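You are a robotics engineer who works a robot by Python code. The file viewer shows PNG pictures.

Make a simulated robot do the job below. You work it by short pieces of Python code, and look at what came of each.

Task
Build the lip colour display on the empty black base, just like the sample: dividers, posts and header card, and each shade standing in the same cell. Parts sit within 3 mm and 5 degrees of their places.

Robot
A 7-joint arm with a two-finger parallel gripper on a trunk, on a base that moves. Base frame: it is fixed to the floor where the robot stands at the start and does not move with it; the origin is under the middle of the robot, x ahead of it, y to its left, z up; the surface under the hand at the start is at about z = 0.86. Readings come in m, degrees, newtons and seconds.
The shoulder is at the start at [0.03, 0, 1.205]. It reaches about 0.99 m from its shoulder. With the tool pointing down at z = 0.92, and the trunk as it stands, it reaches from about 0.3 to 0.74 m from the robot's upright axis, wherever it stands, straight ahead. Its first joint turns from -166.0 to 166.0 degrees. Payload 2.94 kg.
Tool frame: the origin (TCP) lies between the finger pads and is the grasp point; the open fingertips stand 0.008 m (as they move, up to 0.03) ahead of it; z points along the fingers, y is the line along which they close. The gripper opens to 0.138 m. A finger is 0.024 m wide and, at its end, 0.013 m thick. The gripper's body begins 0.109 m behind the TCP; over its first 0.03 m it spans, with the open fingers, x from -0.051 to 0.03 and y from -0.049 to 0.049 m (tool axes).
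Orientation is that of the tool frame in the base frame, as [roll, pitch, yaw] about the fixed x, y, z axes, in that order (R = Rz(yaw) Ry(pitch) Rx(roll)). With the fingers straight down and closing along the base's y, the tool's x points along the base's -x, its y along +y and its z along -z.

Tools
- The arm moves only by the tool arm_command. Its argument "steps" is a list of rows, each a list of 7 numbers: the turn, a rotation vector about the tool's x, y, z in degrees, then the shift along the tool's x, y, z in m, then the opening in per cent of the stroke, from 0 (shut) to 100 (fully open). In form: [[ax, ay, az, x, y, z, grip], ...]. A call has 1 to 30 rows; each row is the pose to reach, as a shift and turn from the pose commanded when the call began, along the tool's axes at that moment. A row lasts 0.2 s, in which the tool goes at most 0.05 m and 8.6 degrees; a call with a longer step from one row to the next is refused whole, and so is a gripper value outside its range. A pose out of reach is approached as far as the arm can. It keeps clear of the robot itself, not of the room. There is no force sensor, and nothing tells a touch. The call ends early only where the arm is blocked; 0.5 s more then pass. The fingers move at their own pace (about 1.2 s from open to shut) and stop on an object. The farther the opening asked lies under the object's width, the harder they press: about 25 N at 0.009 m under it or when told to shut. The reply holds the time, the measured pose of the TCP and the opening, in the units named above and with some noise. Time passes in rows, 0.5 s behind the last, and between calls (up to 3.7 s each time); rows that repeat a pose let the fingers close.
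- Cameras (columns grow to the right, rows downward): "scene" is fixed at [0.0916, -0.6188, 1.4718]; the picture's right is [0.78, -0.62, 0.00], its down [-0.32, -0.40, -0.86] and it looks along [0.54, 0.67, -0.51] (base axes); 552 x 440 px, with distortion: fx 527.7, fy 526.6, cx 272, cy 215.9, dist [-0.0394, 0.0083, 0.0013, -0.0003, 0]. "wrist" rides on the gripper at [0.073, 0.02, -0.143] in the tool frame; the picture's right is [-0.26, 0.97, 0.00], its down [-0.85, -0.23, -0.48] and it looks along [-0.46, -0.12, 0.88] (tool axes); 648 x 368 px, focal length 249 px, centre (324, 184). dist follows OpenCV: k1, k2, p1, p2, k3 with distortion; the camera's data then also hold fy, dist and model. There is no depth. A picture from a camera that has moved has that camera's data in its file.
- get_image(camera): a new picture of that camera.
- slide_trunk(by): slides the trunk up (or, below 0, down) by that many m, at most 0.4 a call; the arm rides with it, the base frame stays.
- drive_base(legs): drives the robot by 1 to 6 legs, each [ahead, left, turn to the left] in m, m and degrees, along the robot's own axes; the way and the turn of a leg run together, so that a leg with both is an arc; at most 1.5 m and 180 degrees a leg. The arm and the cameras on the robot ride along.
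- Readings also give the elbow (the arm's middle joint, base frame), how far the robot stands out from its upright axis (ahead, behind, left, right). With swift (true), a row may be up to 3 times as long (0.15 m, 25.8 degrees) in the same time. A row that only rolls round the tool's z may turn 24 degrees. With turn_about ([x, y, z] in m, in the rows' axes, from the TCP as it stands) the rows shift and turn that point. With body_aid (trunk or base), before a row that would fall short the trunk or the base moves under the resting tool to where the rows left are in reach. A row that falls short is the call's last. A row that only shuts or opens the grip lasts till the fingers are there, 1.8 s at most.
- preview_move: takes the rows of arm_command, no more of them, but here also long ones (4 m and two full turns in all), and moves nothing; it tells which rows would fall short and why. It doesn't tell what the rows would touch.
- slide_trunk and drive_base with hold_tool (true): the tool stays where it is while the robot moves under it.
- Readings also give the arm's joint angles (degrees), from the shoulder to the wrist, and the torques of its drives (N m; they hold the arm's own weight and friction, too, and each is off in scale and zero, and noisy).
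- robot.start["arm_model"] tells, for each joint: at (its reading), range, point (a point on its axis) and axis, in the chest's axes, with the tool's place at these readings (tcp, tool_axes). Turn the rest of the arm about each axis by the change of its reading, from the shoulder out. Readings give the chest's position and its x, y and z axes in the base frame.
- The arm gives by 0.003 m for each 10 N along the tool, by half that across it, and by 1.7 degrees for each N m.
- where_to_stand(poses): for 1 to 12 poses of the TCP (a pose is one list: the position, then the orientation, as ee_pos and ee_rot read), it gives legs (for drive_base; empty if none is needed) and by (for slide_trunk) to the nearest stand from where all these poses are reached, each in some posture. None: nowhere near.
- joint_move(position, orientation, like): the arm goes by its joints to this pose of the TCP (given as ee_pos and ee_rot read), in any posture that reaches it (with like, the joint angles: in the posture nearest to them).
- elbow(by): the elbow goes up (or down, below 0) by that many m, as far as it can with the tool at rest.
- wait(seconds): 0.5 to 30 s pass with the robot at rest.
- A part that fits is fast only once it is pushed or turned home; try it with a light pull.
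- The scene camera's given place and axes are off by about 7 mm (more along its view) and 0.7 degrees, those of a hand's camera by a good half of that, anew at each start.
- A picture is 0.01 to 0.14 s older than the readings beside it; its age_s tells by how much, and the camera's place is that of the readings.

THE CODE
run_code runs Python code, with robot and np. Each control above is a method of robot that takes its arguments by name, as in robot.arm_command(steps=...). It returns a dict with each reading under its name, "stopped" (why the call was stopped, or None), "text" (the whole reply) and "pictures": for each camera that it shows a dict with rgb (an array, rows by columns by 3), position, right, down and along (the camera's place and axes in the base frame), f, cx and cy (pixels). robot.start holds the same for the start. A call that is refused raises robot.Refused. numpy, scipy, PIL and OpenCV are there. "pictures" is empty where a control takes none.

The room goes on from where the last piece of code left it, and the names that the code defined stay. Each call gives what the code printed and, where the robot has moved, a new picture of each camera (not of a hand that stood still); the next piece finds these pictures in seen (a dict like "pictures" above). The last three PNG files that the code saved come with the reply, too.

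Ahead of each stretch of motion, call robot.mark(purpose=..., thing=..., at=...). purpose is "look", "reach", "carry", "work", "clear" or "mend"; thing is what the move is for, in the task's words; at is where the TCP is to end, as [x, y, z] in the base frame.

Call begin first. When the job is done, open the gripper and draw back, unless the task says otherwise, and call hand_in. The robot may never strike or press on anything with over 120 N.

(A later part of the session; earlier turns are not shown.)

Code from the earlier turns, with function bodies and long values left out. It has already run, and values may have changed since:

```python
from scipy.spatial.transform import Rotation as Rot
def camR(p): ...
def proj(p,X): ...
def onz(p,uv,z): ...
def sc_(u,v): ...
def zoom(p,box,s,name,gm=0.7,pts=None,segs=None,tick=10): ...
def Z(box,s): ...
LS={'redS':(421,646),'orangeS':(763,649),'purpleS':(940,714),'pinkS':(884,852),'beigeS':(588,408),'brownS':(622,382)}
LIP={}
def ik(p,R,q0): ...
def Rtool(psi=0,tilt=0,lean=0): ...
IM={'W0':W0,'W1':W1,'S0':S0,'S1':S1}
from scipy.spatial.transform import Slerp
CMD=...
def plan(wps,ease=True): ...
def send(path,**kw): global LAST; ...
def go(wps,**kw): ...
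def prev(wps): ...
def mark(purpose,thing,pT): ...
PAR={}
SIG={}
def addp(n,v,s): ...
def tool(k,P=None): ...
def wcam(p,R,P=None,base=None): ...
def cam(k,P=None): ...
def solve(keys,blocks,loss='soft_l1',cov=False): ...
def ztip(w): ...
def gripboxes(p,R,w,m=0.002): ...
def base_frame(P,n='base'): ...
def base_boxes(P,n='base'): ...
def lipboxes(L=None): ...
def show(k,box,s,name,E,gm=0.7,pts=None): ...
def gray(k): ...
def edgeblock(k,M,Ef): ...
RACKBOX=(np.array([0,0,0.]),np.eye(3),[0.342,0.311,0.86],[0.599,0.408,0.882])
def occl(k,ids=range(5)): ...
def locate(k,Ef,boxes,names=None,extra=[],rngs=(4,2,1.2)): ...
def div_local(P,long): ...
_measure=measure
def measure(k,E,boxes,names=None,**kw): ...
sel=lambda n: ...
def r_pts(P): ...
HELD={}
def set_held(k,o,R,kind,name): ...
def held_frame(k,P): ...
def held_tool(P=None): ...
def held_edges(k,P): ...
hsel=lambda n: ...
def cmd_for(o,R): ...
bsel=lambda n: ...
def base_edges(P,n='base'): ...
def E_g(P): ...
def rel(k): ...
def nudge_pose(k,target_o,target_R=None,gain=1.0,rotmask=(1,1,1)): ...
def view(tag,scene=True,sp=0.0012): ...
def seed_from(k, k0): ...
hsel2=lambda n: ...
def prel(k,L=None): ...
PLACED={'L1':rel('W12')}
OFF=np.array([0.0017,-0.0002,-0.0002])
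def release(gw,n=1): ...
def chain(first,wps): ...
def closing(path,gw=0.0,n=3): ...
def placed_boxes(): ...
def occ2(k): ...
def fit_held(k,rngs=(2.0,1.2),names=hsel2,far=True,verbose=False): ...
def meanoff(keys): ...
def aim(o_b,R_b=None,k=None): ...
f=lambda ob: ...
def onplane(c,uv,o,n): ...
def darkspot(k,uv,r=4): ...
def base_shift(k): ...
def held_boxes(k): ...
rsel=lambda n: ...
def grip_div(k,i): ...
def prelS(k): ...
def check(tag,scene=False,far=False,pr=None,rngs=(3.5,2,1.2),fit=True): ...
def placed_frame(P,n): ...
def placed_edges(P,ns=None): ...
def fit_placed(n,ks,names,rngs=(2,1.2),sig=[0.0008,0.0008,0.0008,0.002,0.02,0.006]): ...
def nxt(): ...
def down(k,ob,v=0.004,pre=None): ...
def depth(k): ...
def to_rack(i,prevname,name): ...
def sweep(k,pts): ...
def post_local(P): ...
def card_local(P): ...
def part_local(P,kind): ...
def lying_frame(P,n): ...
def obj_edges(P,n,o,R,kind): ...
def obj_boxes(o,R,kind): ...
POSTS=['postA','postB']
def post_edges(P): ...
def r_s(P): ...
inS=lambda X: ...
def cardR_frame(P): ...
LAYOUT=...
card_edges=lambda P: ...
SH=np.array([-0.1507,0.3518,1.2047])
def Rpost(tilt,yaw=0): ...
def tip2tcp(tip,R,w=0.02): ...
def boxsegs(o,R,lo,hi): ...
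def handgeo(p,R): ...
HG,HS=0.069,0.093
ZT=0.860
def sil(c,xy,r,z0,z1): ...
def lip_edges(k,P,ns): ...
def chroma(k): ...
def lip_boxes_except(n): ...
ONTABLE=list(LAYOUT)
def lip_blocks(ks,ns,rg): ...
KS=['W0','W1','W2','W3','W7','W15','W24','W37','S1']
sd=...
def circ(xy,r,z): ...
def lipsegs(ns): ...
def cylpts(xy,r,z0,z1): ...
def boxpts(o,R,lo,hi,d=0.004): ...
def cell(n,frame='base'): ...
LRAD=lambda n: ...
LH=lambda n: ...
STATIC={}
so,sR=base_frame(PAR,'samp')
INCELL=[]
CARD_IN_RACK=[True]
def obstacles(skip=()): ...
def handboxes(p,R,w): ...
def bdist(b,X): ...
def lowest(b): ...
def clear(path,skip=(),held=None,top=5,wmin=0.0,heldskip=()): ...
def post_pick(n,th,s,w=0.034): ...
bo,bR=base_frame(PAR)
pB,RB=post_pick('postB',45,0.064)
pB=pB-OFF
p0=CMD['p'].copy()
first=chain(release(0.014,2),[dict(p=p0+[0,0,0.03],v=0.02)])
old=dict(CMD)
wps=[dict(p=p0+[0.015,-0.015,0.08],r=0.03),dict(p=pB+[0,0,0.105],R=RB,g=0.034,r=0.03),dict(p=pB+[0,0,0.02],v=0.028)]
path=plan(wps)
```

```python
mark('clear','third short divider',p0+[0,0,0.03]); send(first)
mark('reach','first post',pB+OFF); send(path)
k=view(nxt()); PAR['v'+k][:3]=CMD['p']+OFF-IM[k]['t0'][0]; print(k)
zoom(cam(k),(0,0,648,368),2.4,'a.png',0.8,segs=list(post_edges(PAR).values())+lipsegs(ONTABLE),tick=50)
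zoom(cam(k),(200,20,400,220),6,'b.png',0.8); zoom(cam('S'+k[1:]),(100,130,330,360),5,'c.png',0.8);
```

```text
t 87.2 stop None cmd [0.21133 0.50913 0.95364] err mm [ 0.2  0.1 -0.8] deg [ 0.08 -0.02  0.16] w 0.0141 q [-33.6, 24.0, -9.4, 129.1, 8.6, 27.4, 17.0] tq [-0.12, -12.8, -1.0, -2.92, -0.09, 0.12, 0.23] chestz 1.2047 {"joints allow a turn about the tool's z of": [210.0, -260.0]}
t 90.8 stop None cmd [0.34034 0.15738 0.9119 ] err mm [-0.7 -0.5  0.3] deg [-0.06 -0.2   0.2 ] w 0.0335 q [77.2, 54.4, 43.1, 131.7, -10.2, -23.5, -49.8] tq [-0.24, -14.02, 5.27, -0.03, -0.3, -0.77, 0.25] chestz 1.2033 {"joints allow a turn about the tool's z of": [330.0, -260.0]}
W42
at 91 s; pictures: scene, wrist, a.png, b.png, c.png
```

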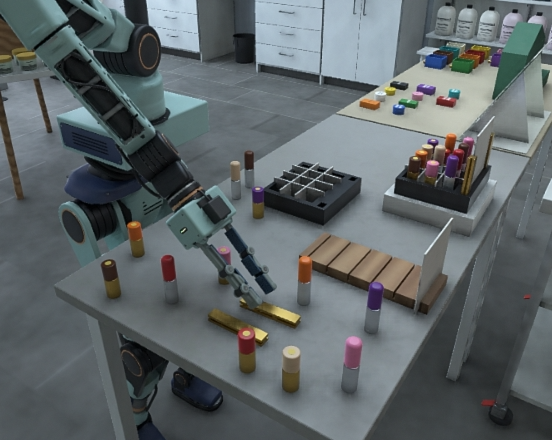

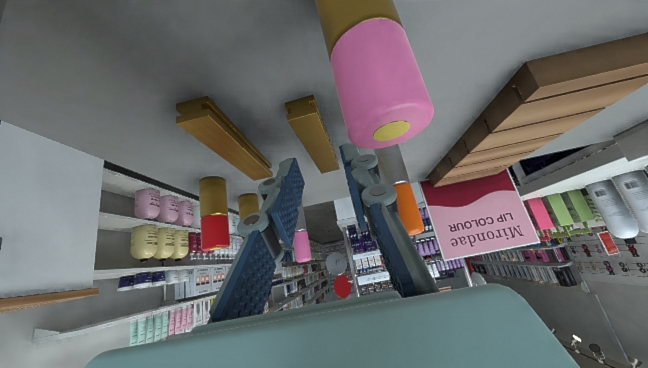

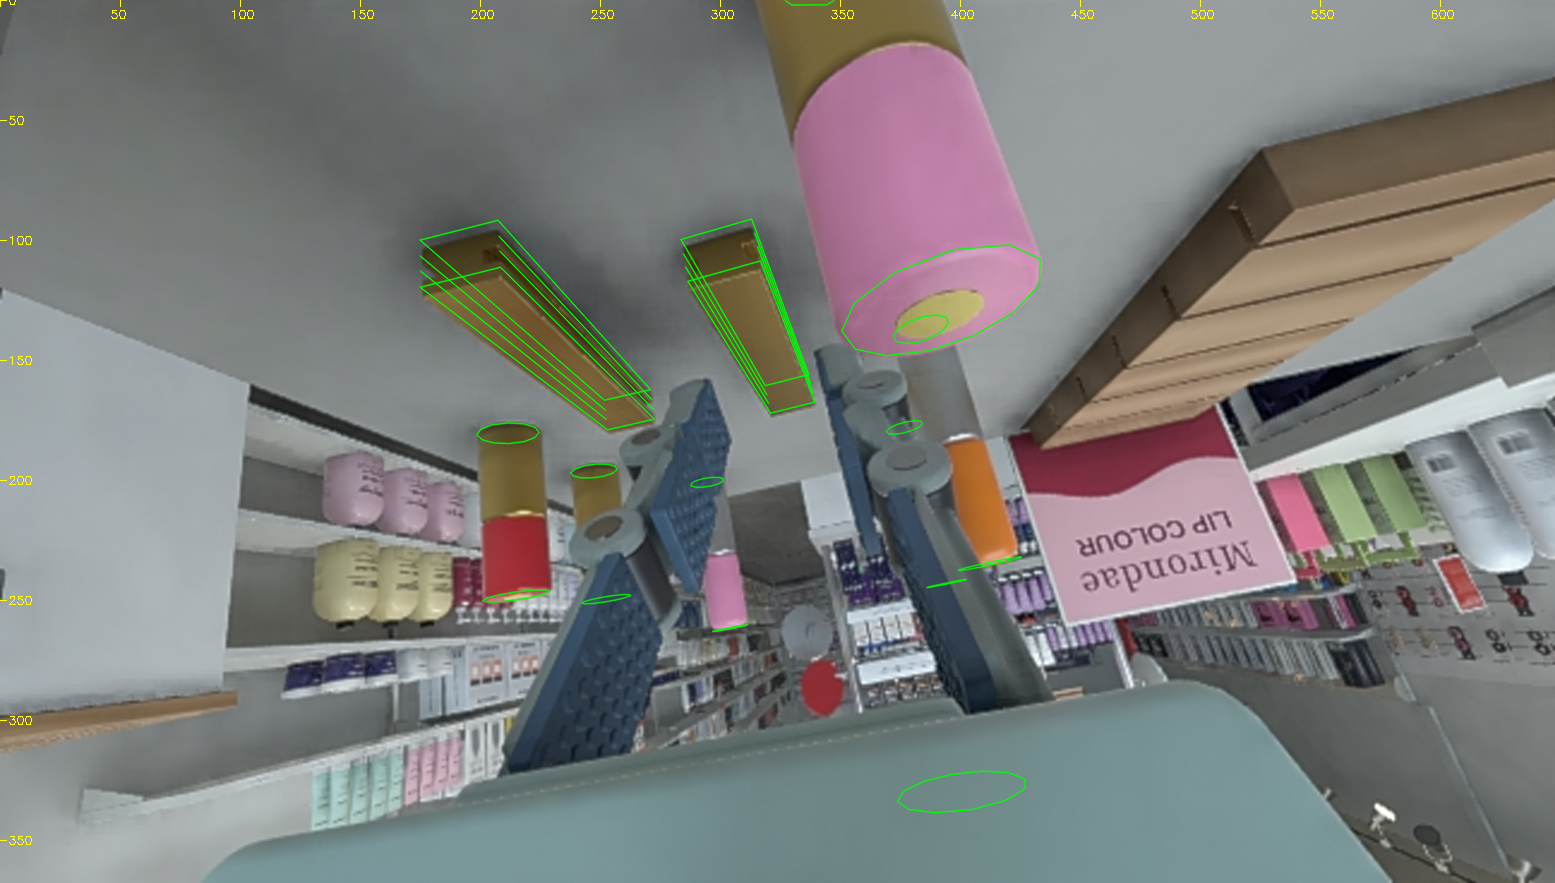

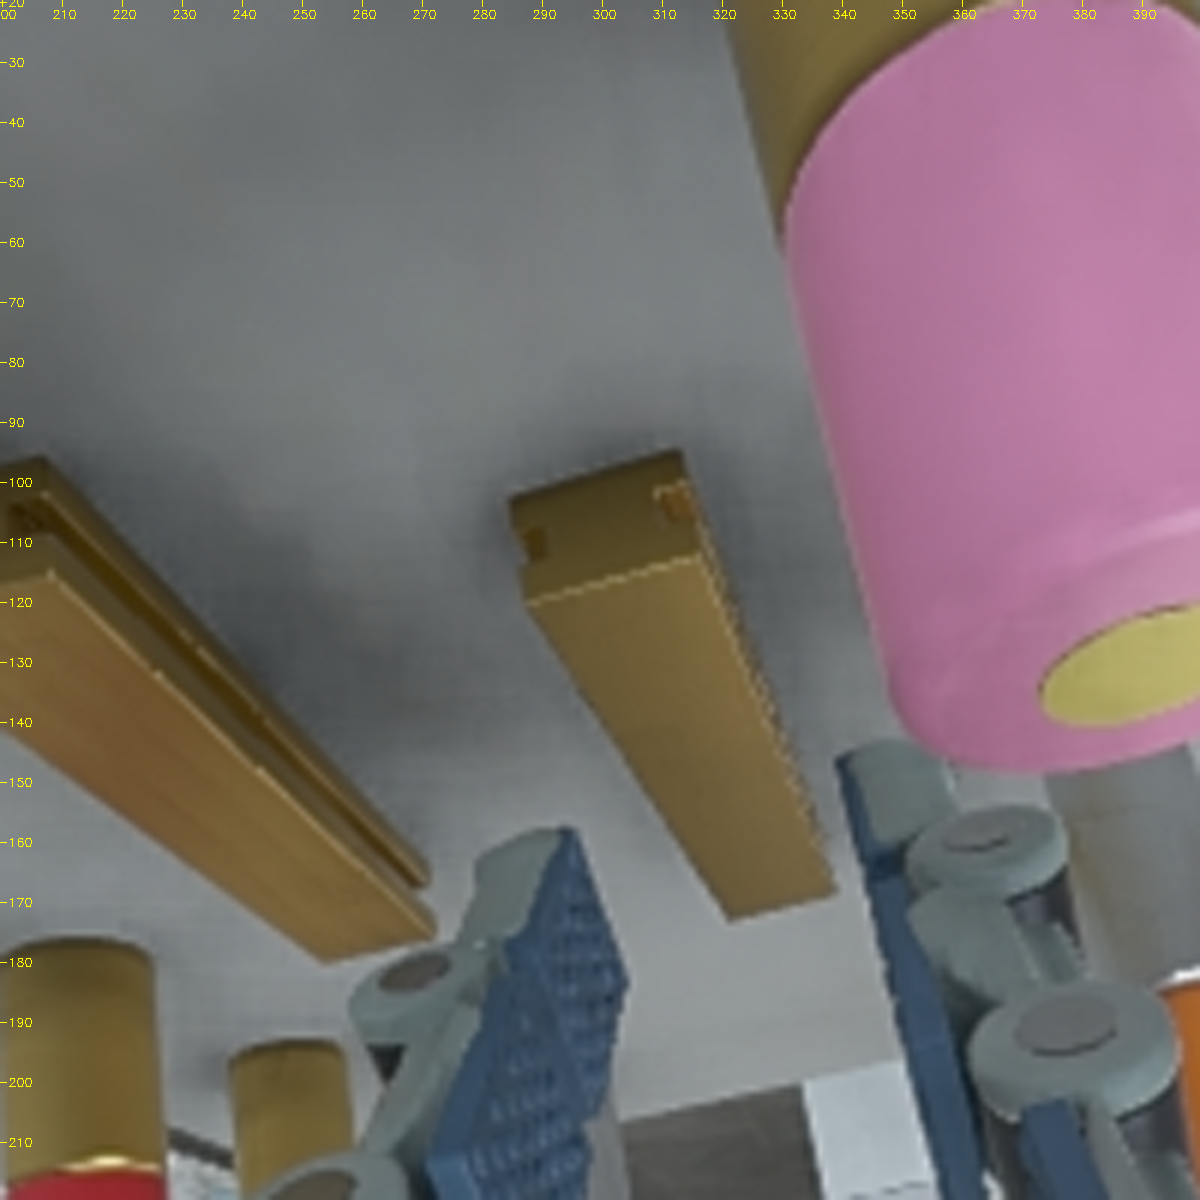

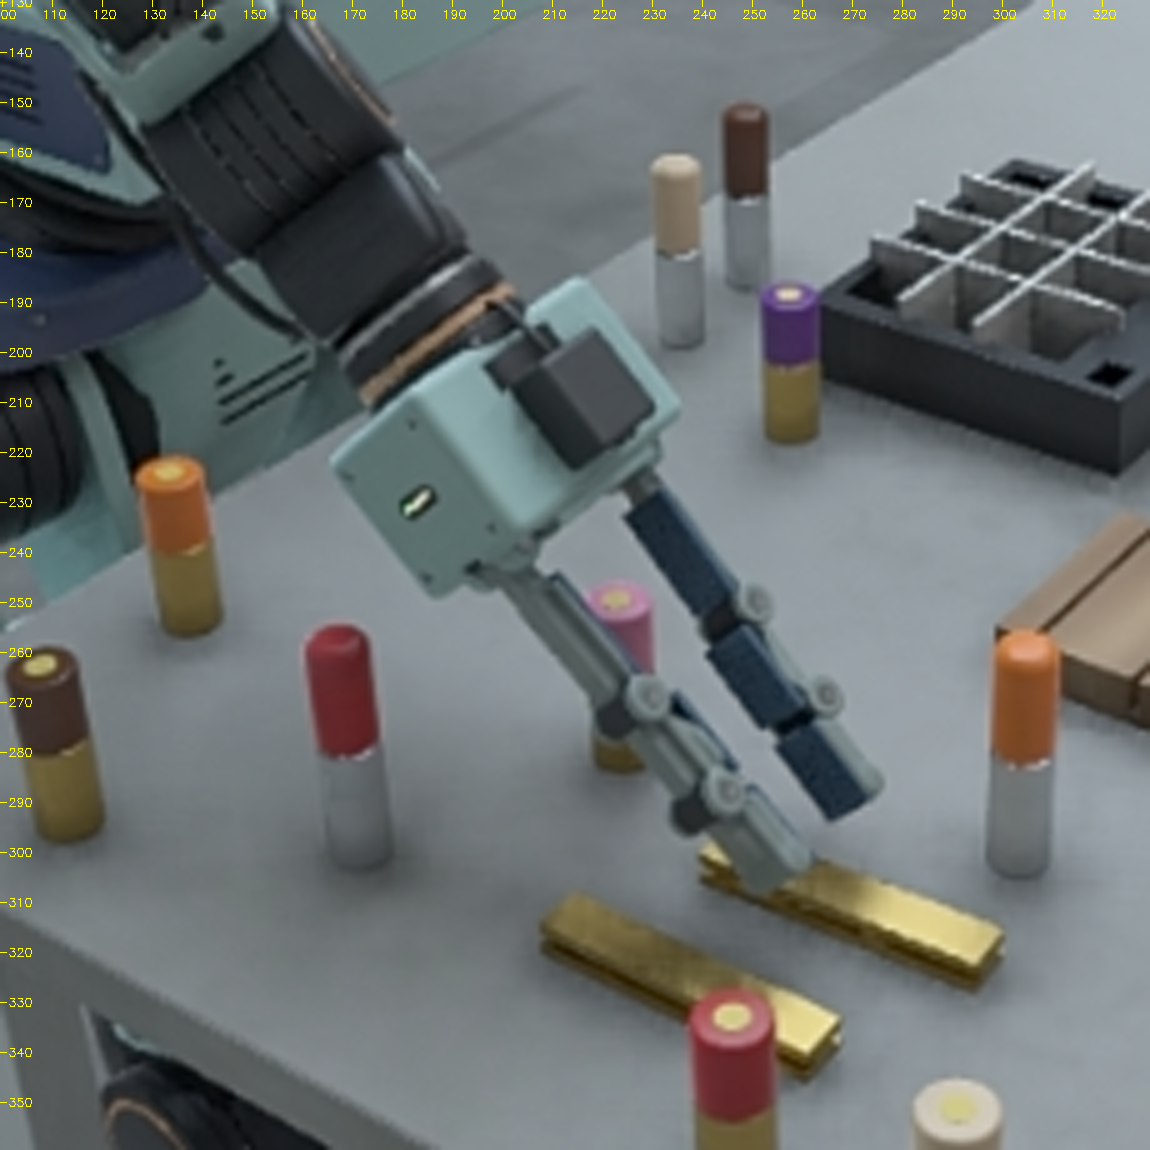

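```python
def post_local(P):
    t,w,L,gw,gd=P['pdim']; E={}
    for sx,xn in((-1,'f'),(1,'b')):
        for sy,yn in((-1,'R'),(1,'L')):
            E['l'+xn+yn]=([sx*t,sy*w,0],[sx*t,sy*w,L]); E['g'+xn+yn]=([sx*gw,sy*w,0],[sx*gw,sy*w,L])
            E['cape'+xn+yn]=([sx*t,sy*w,L],[sx*gw,sy*w,L]); E['capg'+xn+yn]=([sx*gw,sy*w,L],[sx*gw,sy*(w-gd),L])
        E['bot'+xn]=([sx*t,-w,0],[sx*t,w,0]); E['top'+xn]=([sx*t,-w,L],[sx*t,w,L])
    for sy,yn in((-1,'R'),(1,'L')): E['capd'+yn]=([-gw,sy*(w-gd),L],[gw,sy*(w-gd),L])
    return E,[([-t,-w,0],[-gw,w,L]),([gw,-w,0],[t,w,L]),([-t,-w+gd,0],[t,w-gd,L])]
PAR['ztab'][:]=0.8600; addp('ztab',[0.860],0.002); addp('pdim',[0.0068,0.0099,0.110,0.0021,0.0038],[0.001,0.001,0.001,0.0005,0.001])
k='W42'; zz=Z((200,20),6)
# hand-picked corners, to start the fit
PO=[('postB',(-1,-1,1),zz(509,497)),('postB',(-1,1,1),zz(681,449)),('postB',(1,-1,1),zz(524,603)),('postB',(1,1,1),zz(703,556)),('postB',(1,-1,0),zz(730,921)),('postB',(1,1,0),zz(838,890)),
    ('postA',(-1,1,1),zz(45,456)),('postA',(1,1,1),zz(52,572)),('postA',(1,-1,0),zz(324,964)),('postA',(1,1,0),zz(438,935))]
def r_po(P):
    t,w,L=P['pdim'][:3]; r=[]
    for n,s,uv in PO:
        o,R=lying_frame(P,n); r.append((proj(cam(k,P),o+R@[s[0]*t,s[1]*w,s[2]*L])-uv)/0.4)
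    return np.ravel(r)
GOOD={'W0':('lbL','botb','topb','lbR'),'W3':('botb','lbR','lfL'),'W24':('lbR','lfL','topf'),'S1':('lbL','lfR','botf','botb','topb')}
def post_blocks(rg):
    bs=[]
    for kq,good in GOOD.items():
        kk='W'+kq[1:]; B=gripboxes(*tool(kk),IM[kk]['rd']['gripper_width'])+lipboxes()
        for n in POSTS: B+=obj_boxes(*lying_frame(PAR,n),'post')
        M=_measure(kq,post_edges(PAR),B,names=lambda n:n.split(':')[1] in good,rng=rg,trim=1.5)
        if M: bs.append(edgeblock(kq,[(m[0],m[1],m[2],m[3],m[4]*2) for m in M],post_edges))
    return bs
bs=post_blocks(2); addp('v'+k,CMD['p'].tolist()*2,[0.0007]*3+[0.001]*3); SIG['v'+k][0][:]=np.r_[0.5*(CMD['p']+OFF-IM[k]['t0'][0]),0,0,0]; PAR['v'+k][:]=SIG['v'+k][0]
sd=solve(['postA','postB','pdim','ztab','v'+k],bs+[r_po])
def close_block(k,rg,ns=None,good=None):
    B=gripboxes(*tool(k),IM[k]['rd']['gripper_width'])
    for n in POSTS: B+=obj_boxes(*lying_frame(PAR,n),'post')
    M=measure(k,post_edges(PAR),B,names=good,rng=rg,img=0.5*gray(k)-chroma(k)*0.8); return edgeblock(k,M,post_edges),M
good=lambda n:n in('postB:lbR','postB:botb','postB:topf','postB:lbL','postA:lbR','postA:botb','postA:topf','postA:lfL') or ':cape' in n
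for rg in(1.5,1.2):
    b,M=close_block(k,rg,good=good); lb=lip_blocks([k],['pinkG','redG','orangeS'],2.0)
    sd=solve(['postA','postB','pdim','ztab','v'+k],post_blocks(1.5)+[r_po,b]+lb)
for n in sd: print(n,PAR[n],sd[n])
print(b(PAR,True),lb[0](PAR,True),np.round(r_po(PAR)*0.4,1)); print('tool-cmd',(tool(k)[0]-CMD['p'])*1000)
t,w_,L=PAR['pdim'][:3]; o,R=lying_frame(PAR,'postB')
for uv in[(520,530),(545,527),(548,556),(524,561),(654,487),(684,481),(692,513),(662,521)]: print(np.round(R.T@(onplane(cam(k),zz(*uv),o+R@[0,0,L],R[:,2])-o)*1000,1))
show(k,(170,80,350,190),8,'a.png',post_edges(PAR),gm=0.8);
```

```text
postA [ 0.4048   0.09682 -0.00095] [0.00016 0.00009 0.00142]
postB [0.42695 0.16216 0.05658] [0.00017 0.00011 0.00111]
pdim [0.00662 0.00991 0.10965 0.0021  0.0038 ] [0.00004 0.00003 0.00021 0.0005  0.001  ]
ztab [0.85817] [0.00009]
vW42 [-0.00135  0.0005  -0.00211 -0.00055 -0.00025 -0.00166] [0.00023 0.00005 0.00016 0.0008  0.00087 0.00067]
{'postA:capebL': (0.97, 1), 'postA:capebR': (-0.08, 4), 'postA:capefL': (0.53, 3), 'postA:capefR': (0.15, 4), 'postA:lbR': (-0.07, 37), 'postA:lfL': (0.34, 35), 'postA:topf': (0.11, 11), 'postB:botb': (0.01, 5), 'postB:capebL': (-0.05, 3), 'postB:capebR': (0.01, 3), 'postB:capefL': (-0.21, 3), 'postB:capefR': (0.02, 3), 'postB:lbL': (-0.96, 22), 'postB:lbR': (0.09, 23), 'postB:topf': (0.01, 10)} {'pinkG:0': (-0.07, 34), 'redG:0': (-0.12, 13)} [-0.3 -0.   0.1 -0.4 -0.  -0.3  0.1 -0.8 -0.2  0.   0.1  0.7  0.3 -0.4  0.2 -0.2 -0.4 -0.1 -0.1  0.4]
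tool-cmd [ 0.106    0.09952 -1.22526]
[ -2.1  -9.1 109.7]
[ -1.6  -6.3 109.7]
[  2.   -6.5 109.7]
[  1.8  -9.2 109.7]
[ -2.6   6.1 109.7]
[ -2.3   9.4 109.7]
[  1.8   9.5 109.7]
[  1.7   6.2 109.7]
at 91 s; pictures: a.png
```

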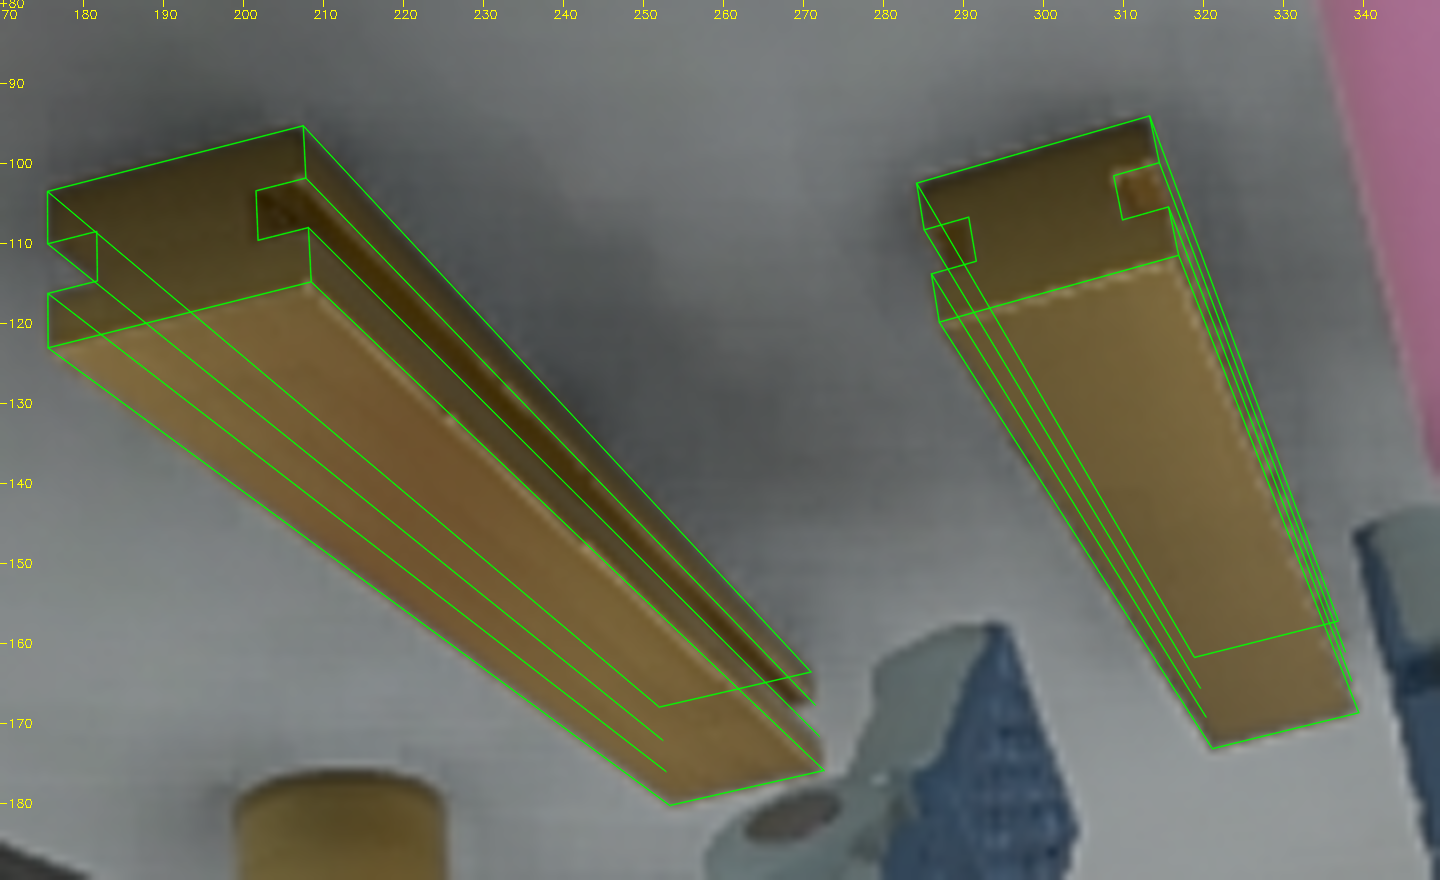

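```python
def post_target(n,th,s):
    o,R=lying_frame(PAR,n); Rt=Rtool(np.degrees(PAR[n][2]),th); tip=o+R@[0,0,s]; tip[2]=PAR['ztab'][0]+0.012*np.sin(np.radians(th))+0.002
    return tip-Rt[:,2]*ztip(0.03),Rt
pt,Rt=post_target('postB',45,0.064); pa,Ra=tool(k); d=pt-pa; print(d*1000,Rot.from_matrix(Rt@Ra.T).as_rotvec(degrees=True))
r=go([dict(p=CMD['p']+d,v=0.008)])
k=view(nxt()); seed_from(k,'W42')
def locate_posts(k,good,rngs=(3,2,1.2)):
    for rg in rngs:
        b,M=close_block(k,rg,good=good); sd=solve(['v'+k],[b],loss='cauchy')
    print(b(PAR,True)); print('tool-cmd',(tool(k)[0]-CMD['p'])*1000,Rot.from_matrix(tool(k)[1]@CMD['R'].T).as_rotvec(degrees=True),sd)
good=lambda n:n in('postB:lbR','postB:botb','postB:topf','postA:lbR','postA:topf','postA:lfL','postA:capebR','postA:capefR') or 'B:cape' in n
locate_posts(k,good); print('left to go mm',(pt-tool(k)[0])*1000)
show(k,(170,80,370,220),7,'a.png',post_edges(PAR),gm=0.8); zoom(cam('S'+k[1:]),(150,200,310,350),7,'b.png',0.8);
```

```text
[  1.5168   -0.13523 -20.89534] [0.16327 0.05633 0.05122]
t 92.0 stop None cmd [0.34185 0.15725 0.891  ] err mm [-0.2  0.7  0.4] deg [ 0.01 -0.1   0.17] w 0.0335 q [75.8, 57.7, 41.1, 130.3, -11.3, -25.3, -50.6] tq [-0.26, -14.41, 5.15, 0.38, -0.33, -0.95, 0.17] chestz 1.2033 {"joints allow a turn about the tool's z of": [330.0, -260.0]}
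{'postA:capebR': (-0.04, 5), 'postA:capefR': (0.07, 4), 'postA:lbR': (-0.05, 28), 'postA:lfL': (0.18, 23), 'postA:topf': (0.17, 12), 'postB:botb': (-0.09, 6), 'postB:capebL': (-0.04, 4), 'postB:capebR': (-0.01, 4), 'postB:capefL': (-0.11, 4), 'postB:capefR': (0.03, 4), 'postB:lbR': (-0.06, 20), 'postB:topf': (-0.06, 11)}
tool-cmd [-0.15602 -0.11146 -0.53528] [-0.0319   0.03271  0.03515] {'vW43': array([0.00009, 0.00005, 0.00007, 0.00073, 0.0007 , 0.00075])}
left to go mm [ 0.26202  0.21099 -0.68998]
at 92 s; pictures: scene, wrist, a.png, b.png
```

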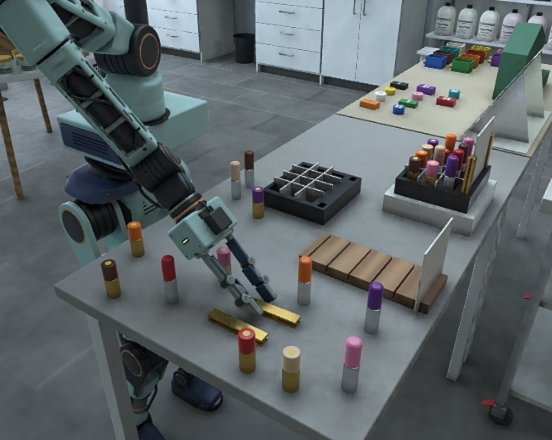

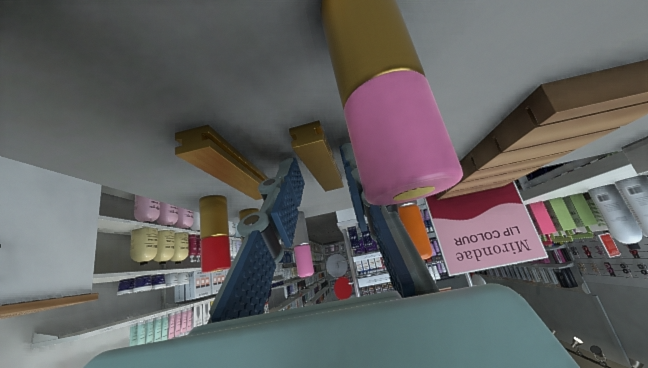

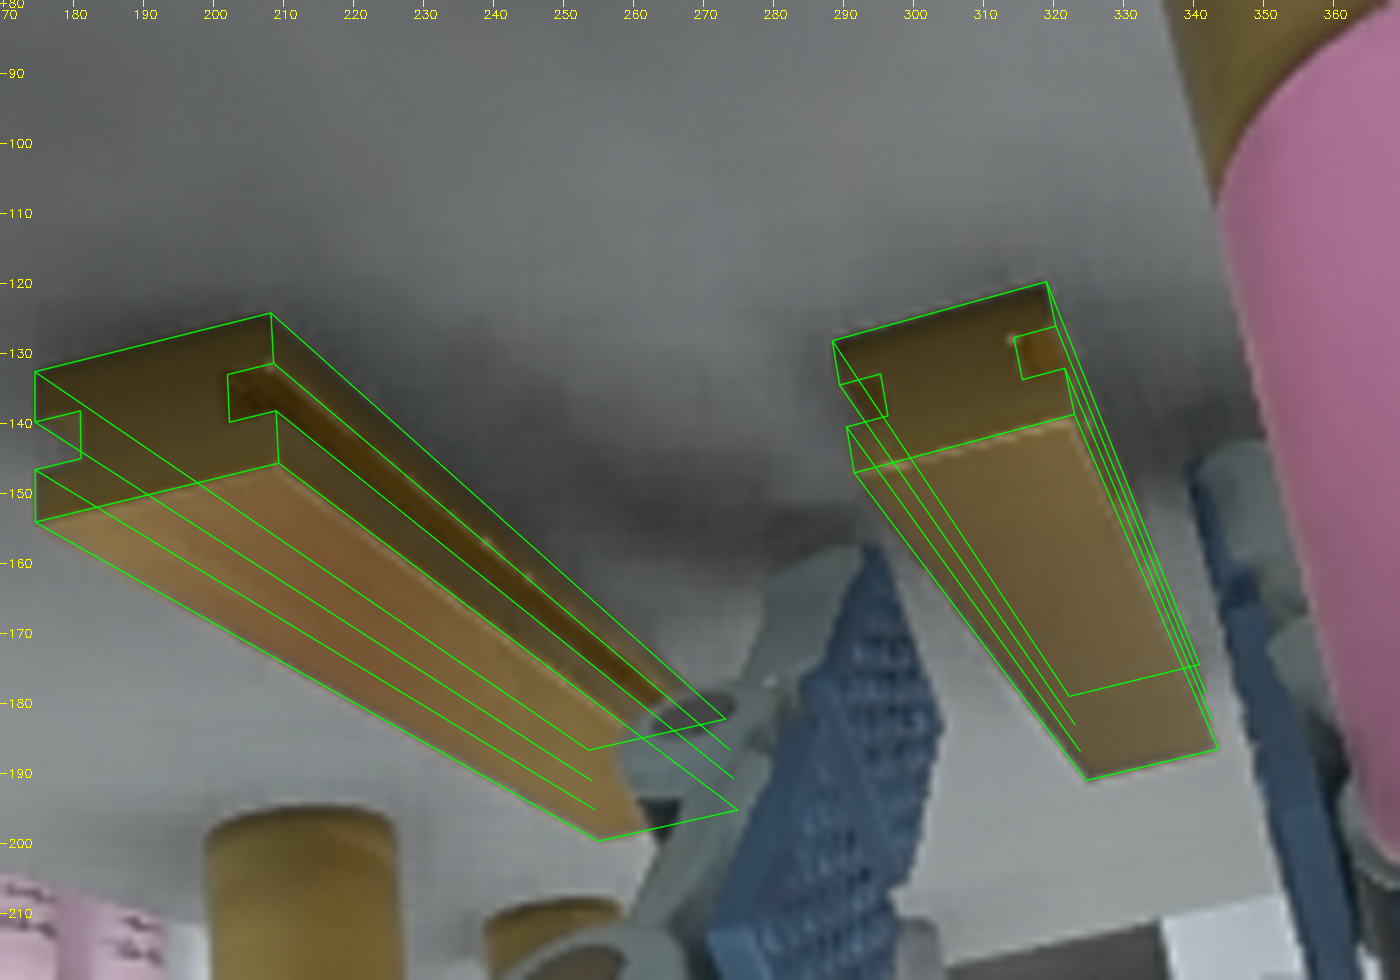

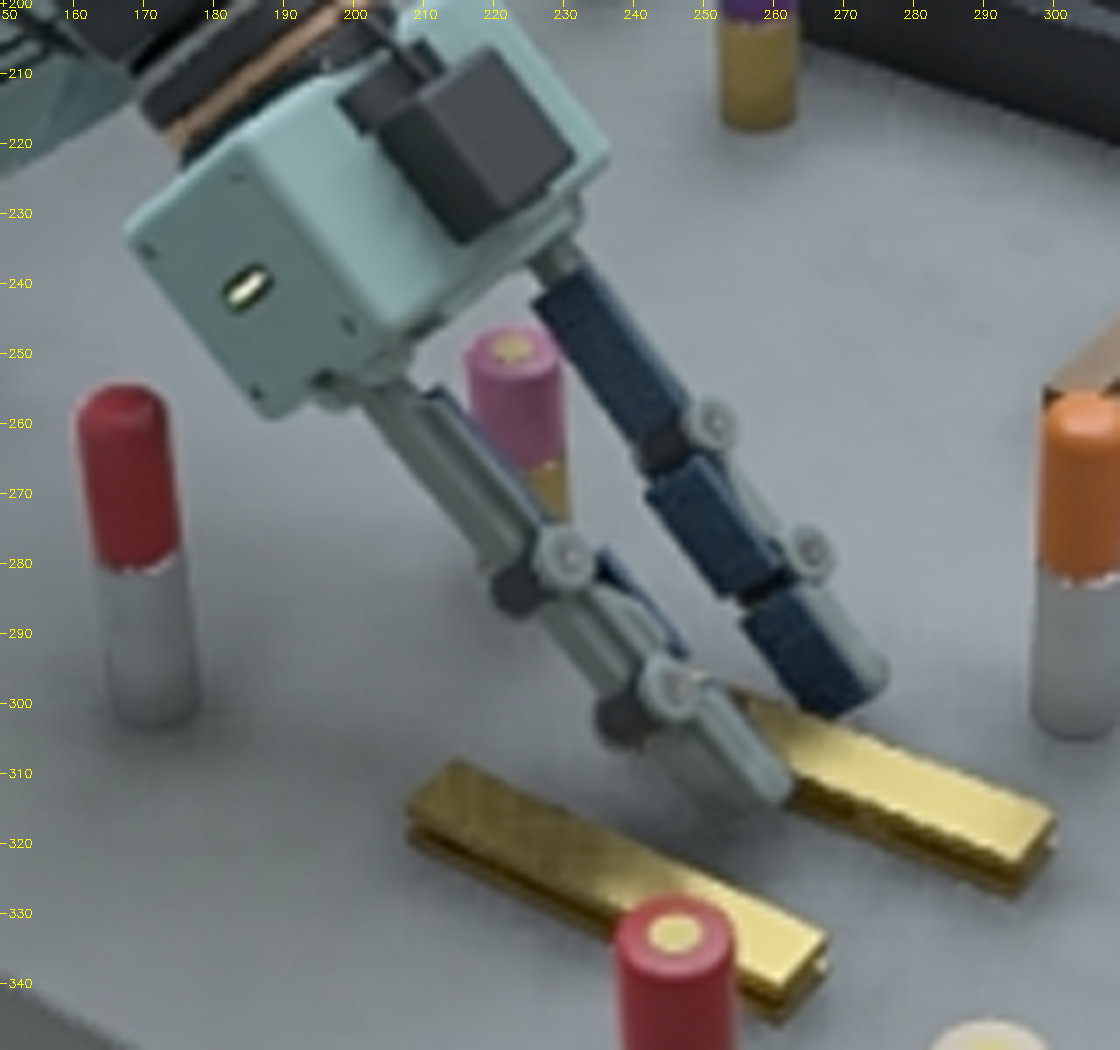

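```python
p=CMD['p']+[0,0.0001,-0.0013]
r=send([(p,CMD['R'],0.026)]+[(p,CMD['R'],0.0)]*3)
k=view(nxt()); seed_from(k,'W43')
locate_posts(k,lambda n:n in('postA:lbR','postA:topf','postA:lfL','postA:capebR','postA:capefR'),rngs=(2,1.2))
set_held(k,*lying_frame(PAR,'postB'),'post','postB'); POSTS.remove('postB')
SIG['held'][1][:]=[0.0007,0.001,0.0007,0.02,0.008,0.02]
def gold(k): return 0.5*gray(k)-chroma(k)*0.8
def fit_post(k,names,rngs=(2.5,1.2),img=None,extra=[],verbose=True):
    for rg in rngs:
        B=gripboxes(*tool(k),0.02,m=0.0005)+held_boxes(k)
        M=measure(k,held_edges(k,PAR),B,names=lambda n:n[5:] in names,rng=rg,img=gold(k) if img is None else img); b=edgeblock(k,M,lambda P:held_edges(k,P)); sd=solve(['held'],[b]+extra,loss='cauchy')
    print('held',np.round(PAR['held']*1000,2),'sd',np.round(sd['held']*1000,2),b(PAR,True) if verbose else ''); return M
M=fit_post(k,('lbR','botb','topf','capebL','capebR','capefL','capefR'))
show(k,(260,100,380,220),9,'a.png',held_edges(k,PAR),gm=0.8); show(k,(260,100,380,220),9,'b.png',{},gm=0.8);
```

```text
t 93.1 stop None cmd [0.34185 0.15735 0.8897 ] err mm [ 0.5 -0.5 -0.2] deg [ 0.01 -0.1   0.17] w 0.0201 q [75.7, 57.9, 41.0, 130.2, -11.3, -25.4, -50.7] tq [0.12, -14.22, 5.58, 0.31, -0.42, -0.88, 0.19] chestz 1.2033 {"joints allow a turn about the tool's z of": [330.0, -260.0]}
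{'postA:capebR': (-0.02, 5), 'postA:capefR': (0.12, 5), 'postA:lbR': (-0.01, 33), 'postA:lfL': (0.09, 25), 'postA:topf': (0.09, 12)}
tool-cmd [-0.39531  0.40704 -0.21525] [-0.12053  0.01381  0.01195] {'vW44': array([0.00032, 0.00024, 0.00024, 0.00099, 0.00088, 0.00089])}
held [-0.37  0.53  0.12  4.26 -3.34 -7.12] sd [0.26 0.17 0.43 5.71 2.12 4.87] {'held:botb': (-0.08, 3), 'held:capebL': (-1.03, 3), 'held:capebR': (-0.04, 4), 'held:capefL': (-0.11, 4), 'held:capefR': (-0.09, 4), 'held:lbR': (0.01, 20), 'held:topf': (0.0, 11)}
at 93 s; pictures: scene, wrist, a.png, b.png
```

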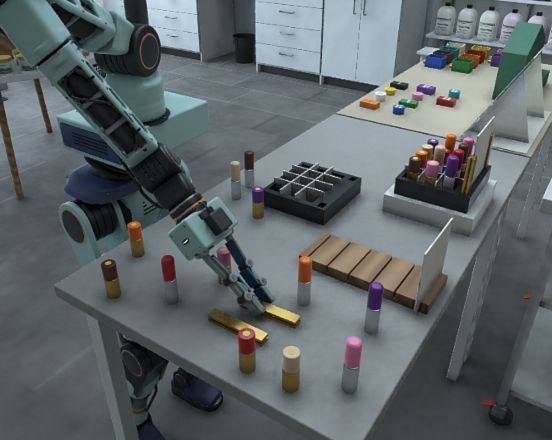

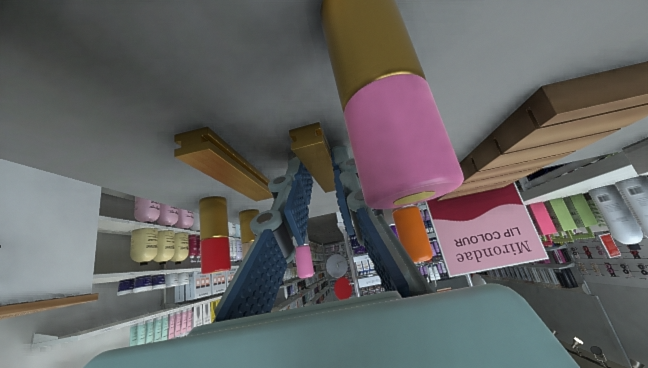

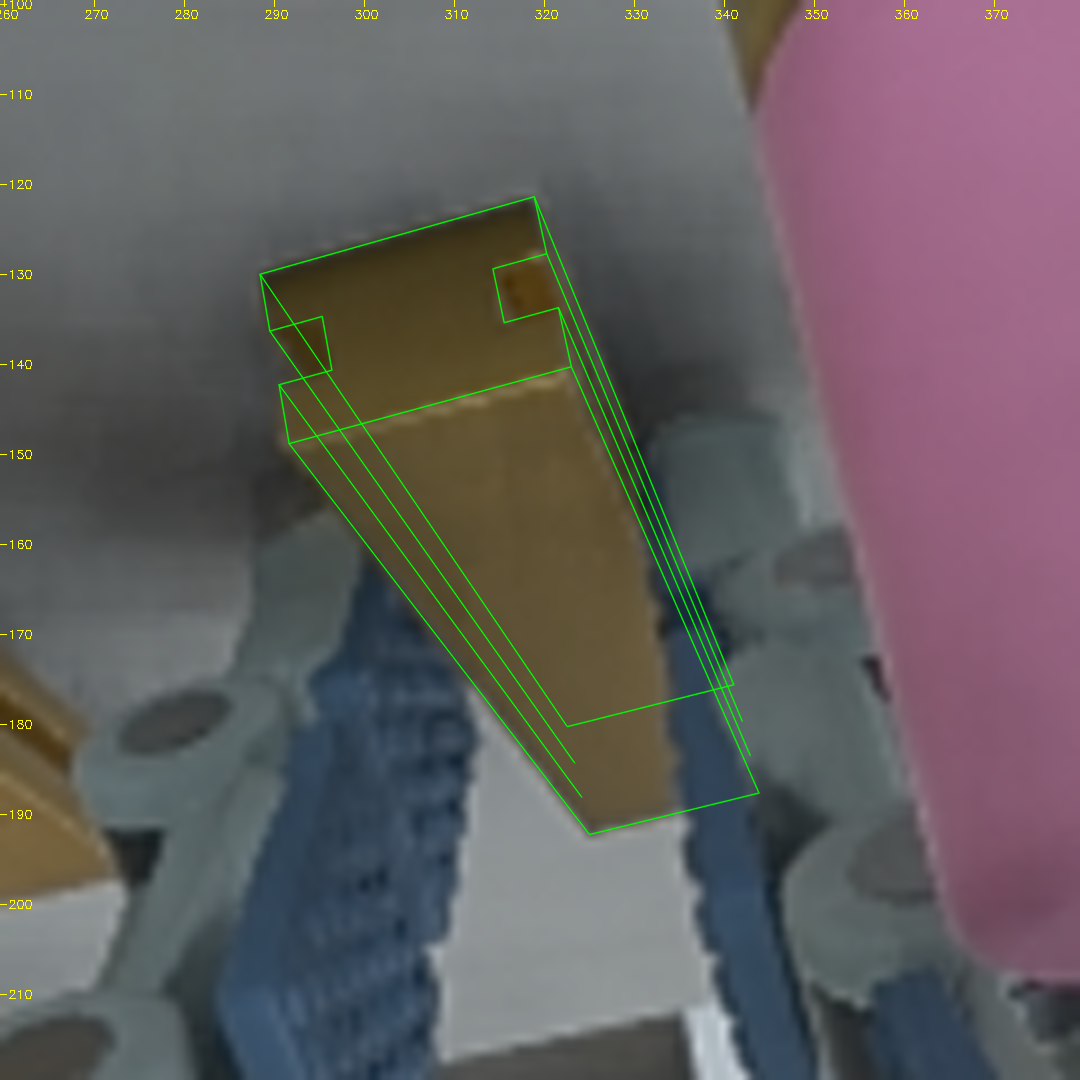

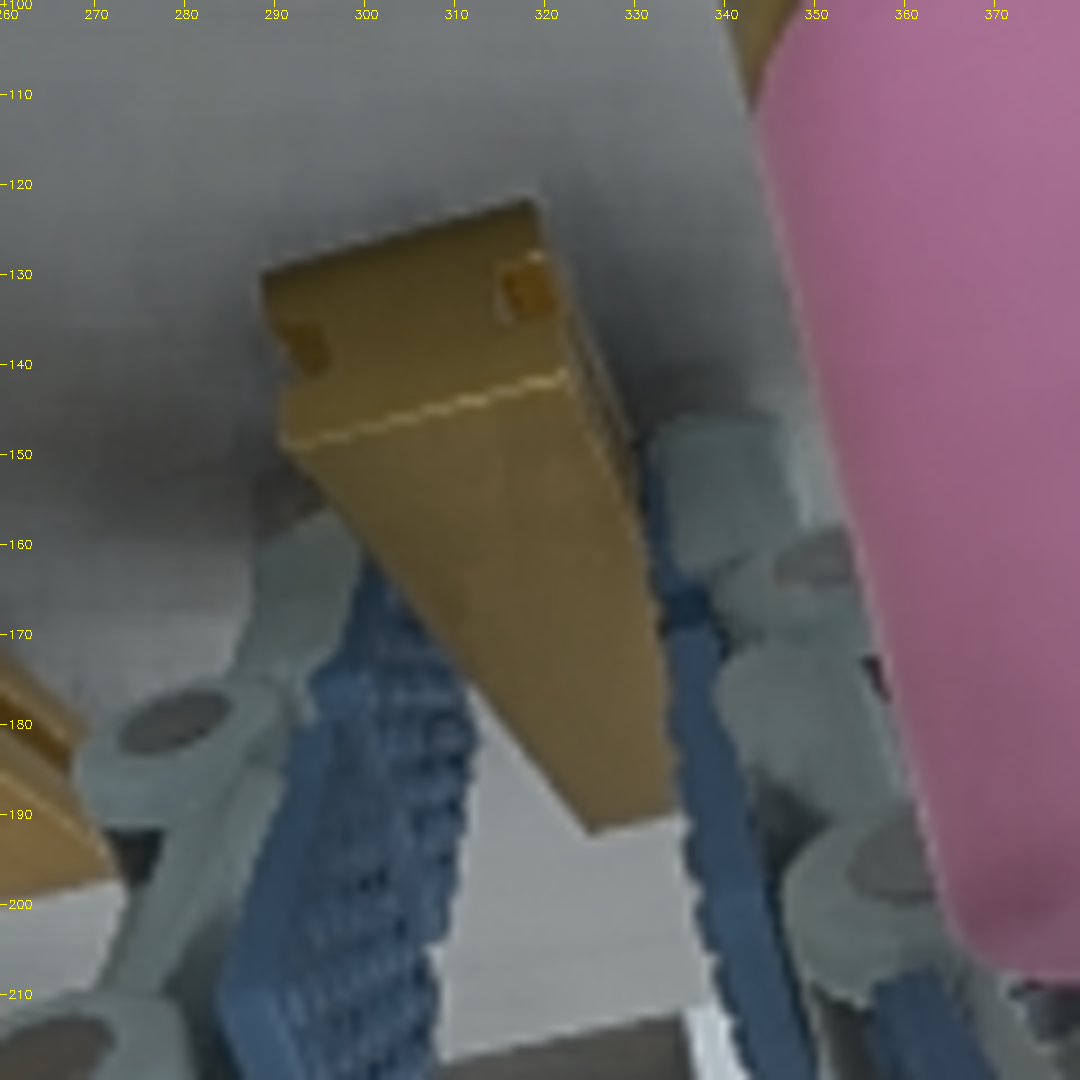

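```python
def held_list():
    ho,hR=held_tool(); return [(ho,hR,lo,hi) for lo,hi in part_local(PAR,HELD['kind'])[1]]
OFFB=np.array([0.002,-0.0003,0.0])
sa,sb=PAR['bso'][:2]
pt,Rt=aim([sa,sb,0.005],np.eye(3)); p0=CMD['p'].copy(); R0=CMD['R'].copy(); print(pt)
sl=Slerp([0,1],Rot.from_matrix([R0,Rt]))
wps=[dict(p=p0+[0,0,0.03],v=0.02,r=0),dict(p=p0+[0,0.0,0.125],R=sl(0.06).as_matrix(),v=0.04,r=0.04),dict(p=[0.305,0.52,1.025],R=sl(0.9).as_matrix(),r=0.05),dict(p=pt+[0,0,0.022],R=Rt,r=0.012),dict(p=pt,v=0.01)]
path=plan(wps); clear(path[2:],held=held_list(),wmin=0.02); prev(wps)
for dz in(0,0.022): print(ik(pt+[0,0,dz]-SH,Rt,np.array([-20,70,0,45,10,105,20.])))
```

```text
[0.31654 0.62489 0.99099]
clearance mm: [('orangeS', np.float64(3.5), 'held0', 3.5), ('base', np.float64(4.8), 'held0', 16.0), ('S1', np.float64(18.6), 'held0', 13.0), ('S2', np.float64(21.9), 'held0', 12.0), ('S3', np.float64(25.7), 'held0', 11.0)]
19 rows: every row is in reach
(array([-22.23993,  71.07165,   3.32143,  42.16695,  14.77132, 108.35056,  24.04918]), np.float64(4.21665691101398e-05))
(array([-22.21897,  69.13459,   3.36606,  42.37551,  14.99238, 109.99473,  24.61524]), np.float64(4.139554071937965e-05))
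at 93 s; pictures: scene, wrist
```

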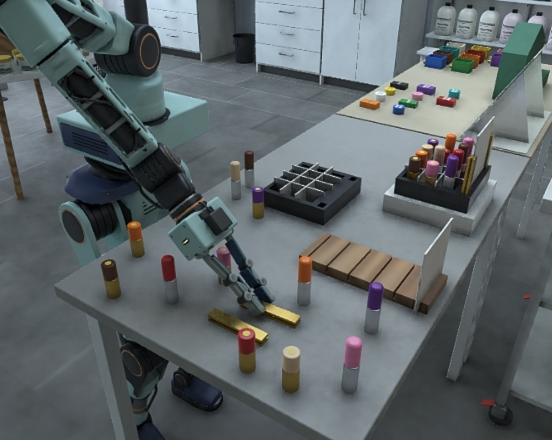

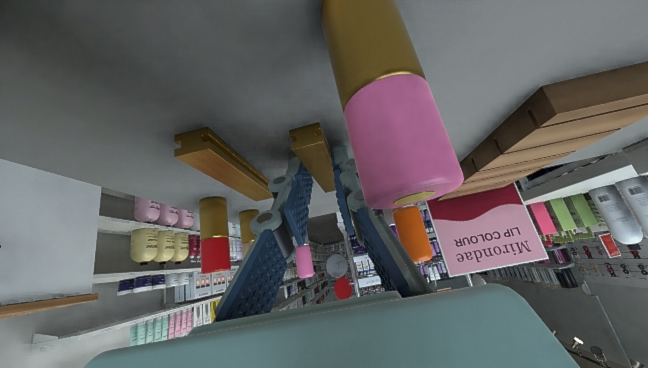

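```python
wps=[dict(p=p0+[0,0,0.03],v=0.02,r=0),dict(p=p0+[-0.005,0.0,0.165],v=0.045,r=0.04),dict(p=[0.305,0.52,1.04],R=sl(0.88).as_matrix(),r=0.05),dict(p=pt+[0,0,0.024],R=Rt,r=0.012),dict(p=pt,v=0.01)]
path=plan(wps); s=clear(path[2:],held=held_list(),wmin=0.02,top=6); prev(wps)
if s[1][1][0]>0.012:
    mark('carry','first post',pt-[0,0,0.032]); send(path)
    k=view(nxt()); PAR['v'+k][:3]=CMD['p']+OFFB-IM[k]['t0'][0]
    E=base_edges(PAR); E.update(held_edges(k,PAR))
    show(k,(0,0,648,368),2.4,'a.png',E,gm=0.7); show(k,(260,100,380,230),9,'b.png',{},gm=0.6); zoom(cam('S'+k[1:]),(310,110,430,215),10,'c.png',0.6);
```

```text
clearance mm: [('base', np.float64(4.8), 'held0', 17.0), ('S1', np.float64(24.2), 'held0', 14.5), ('S2', np.float64(31.0), 'held0', 13.0), ('orangeS', np.float64(37.2), 'held1', 0.0), ('S3', np.float64(38.6), 'held0', 12.0), ('sample', np.float64(46.3), 'plug', 17.0)]
20 rows: every row is in reach
t 97.5 stop None cmd [0.31654 0.62489 0.99099] err mm [ 0.6 -0.4 -0.4] deg [ 0.19 -0.18  0.09] w 0.0201 q [-13.2, 73.3, 29.7, 42.7, -5.8, 107.3, 33.4] tq [0.17, -22.89, 3.01, -3.94, 0.65, 1.15, 0.17] chestz 1.2038 {"joints allow a turn about the tool's z of": [150.0, -220.0]}
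at 97 s; pictures: scene, wrist, a.png, b.png, c.png
```

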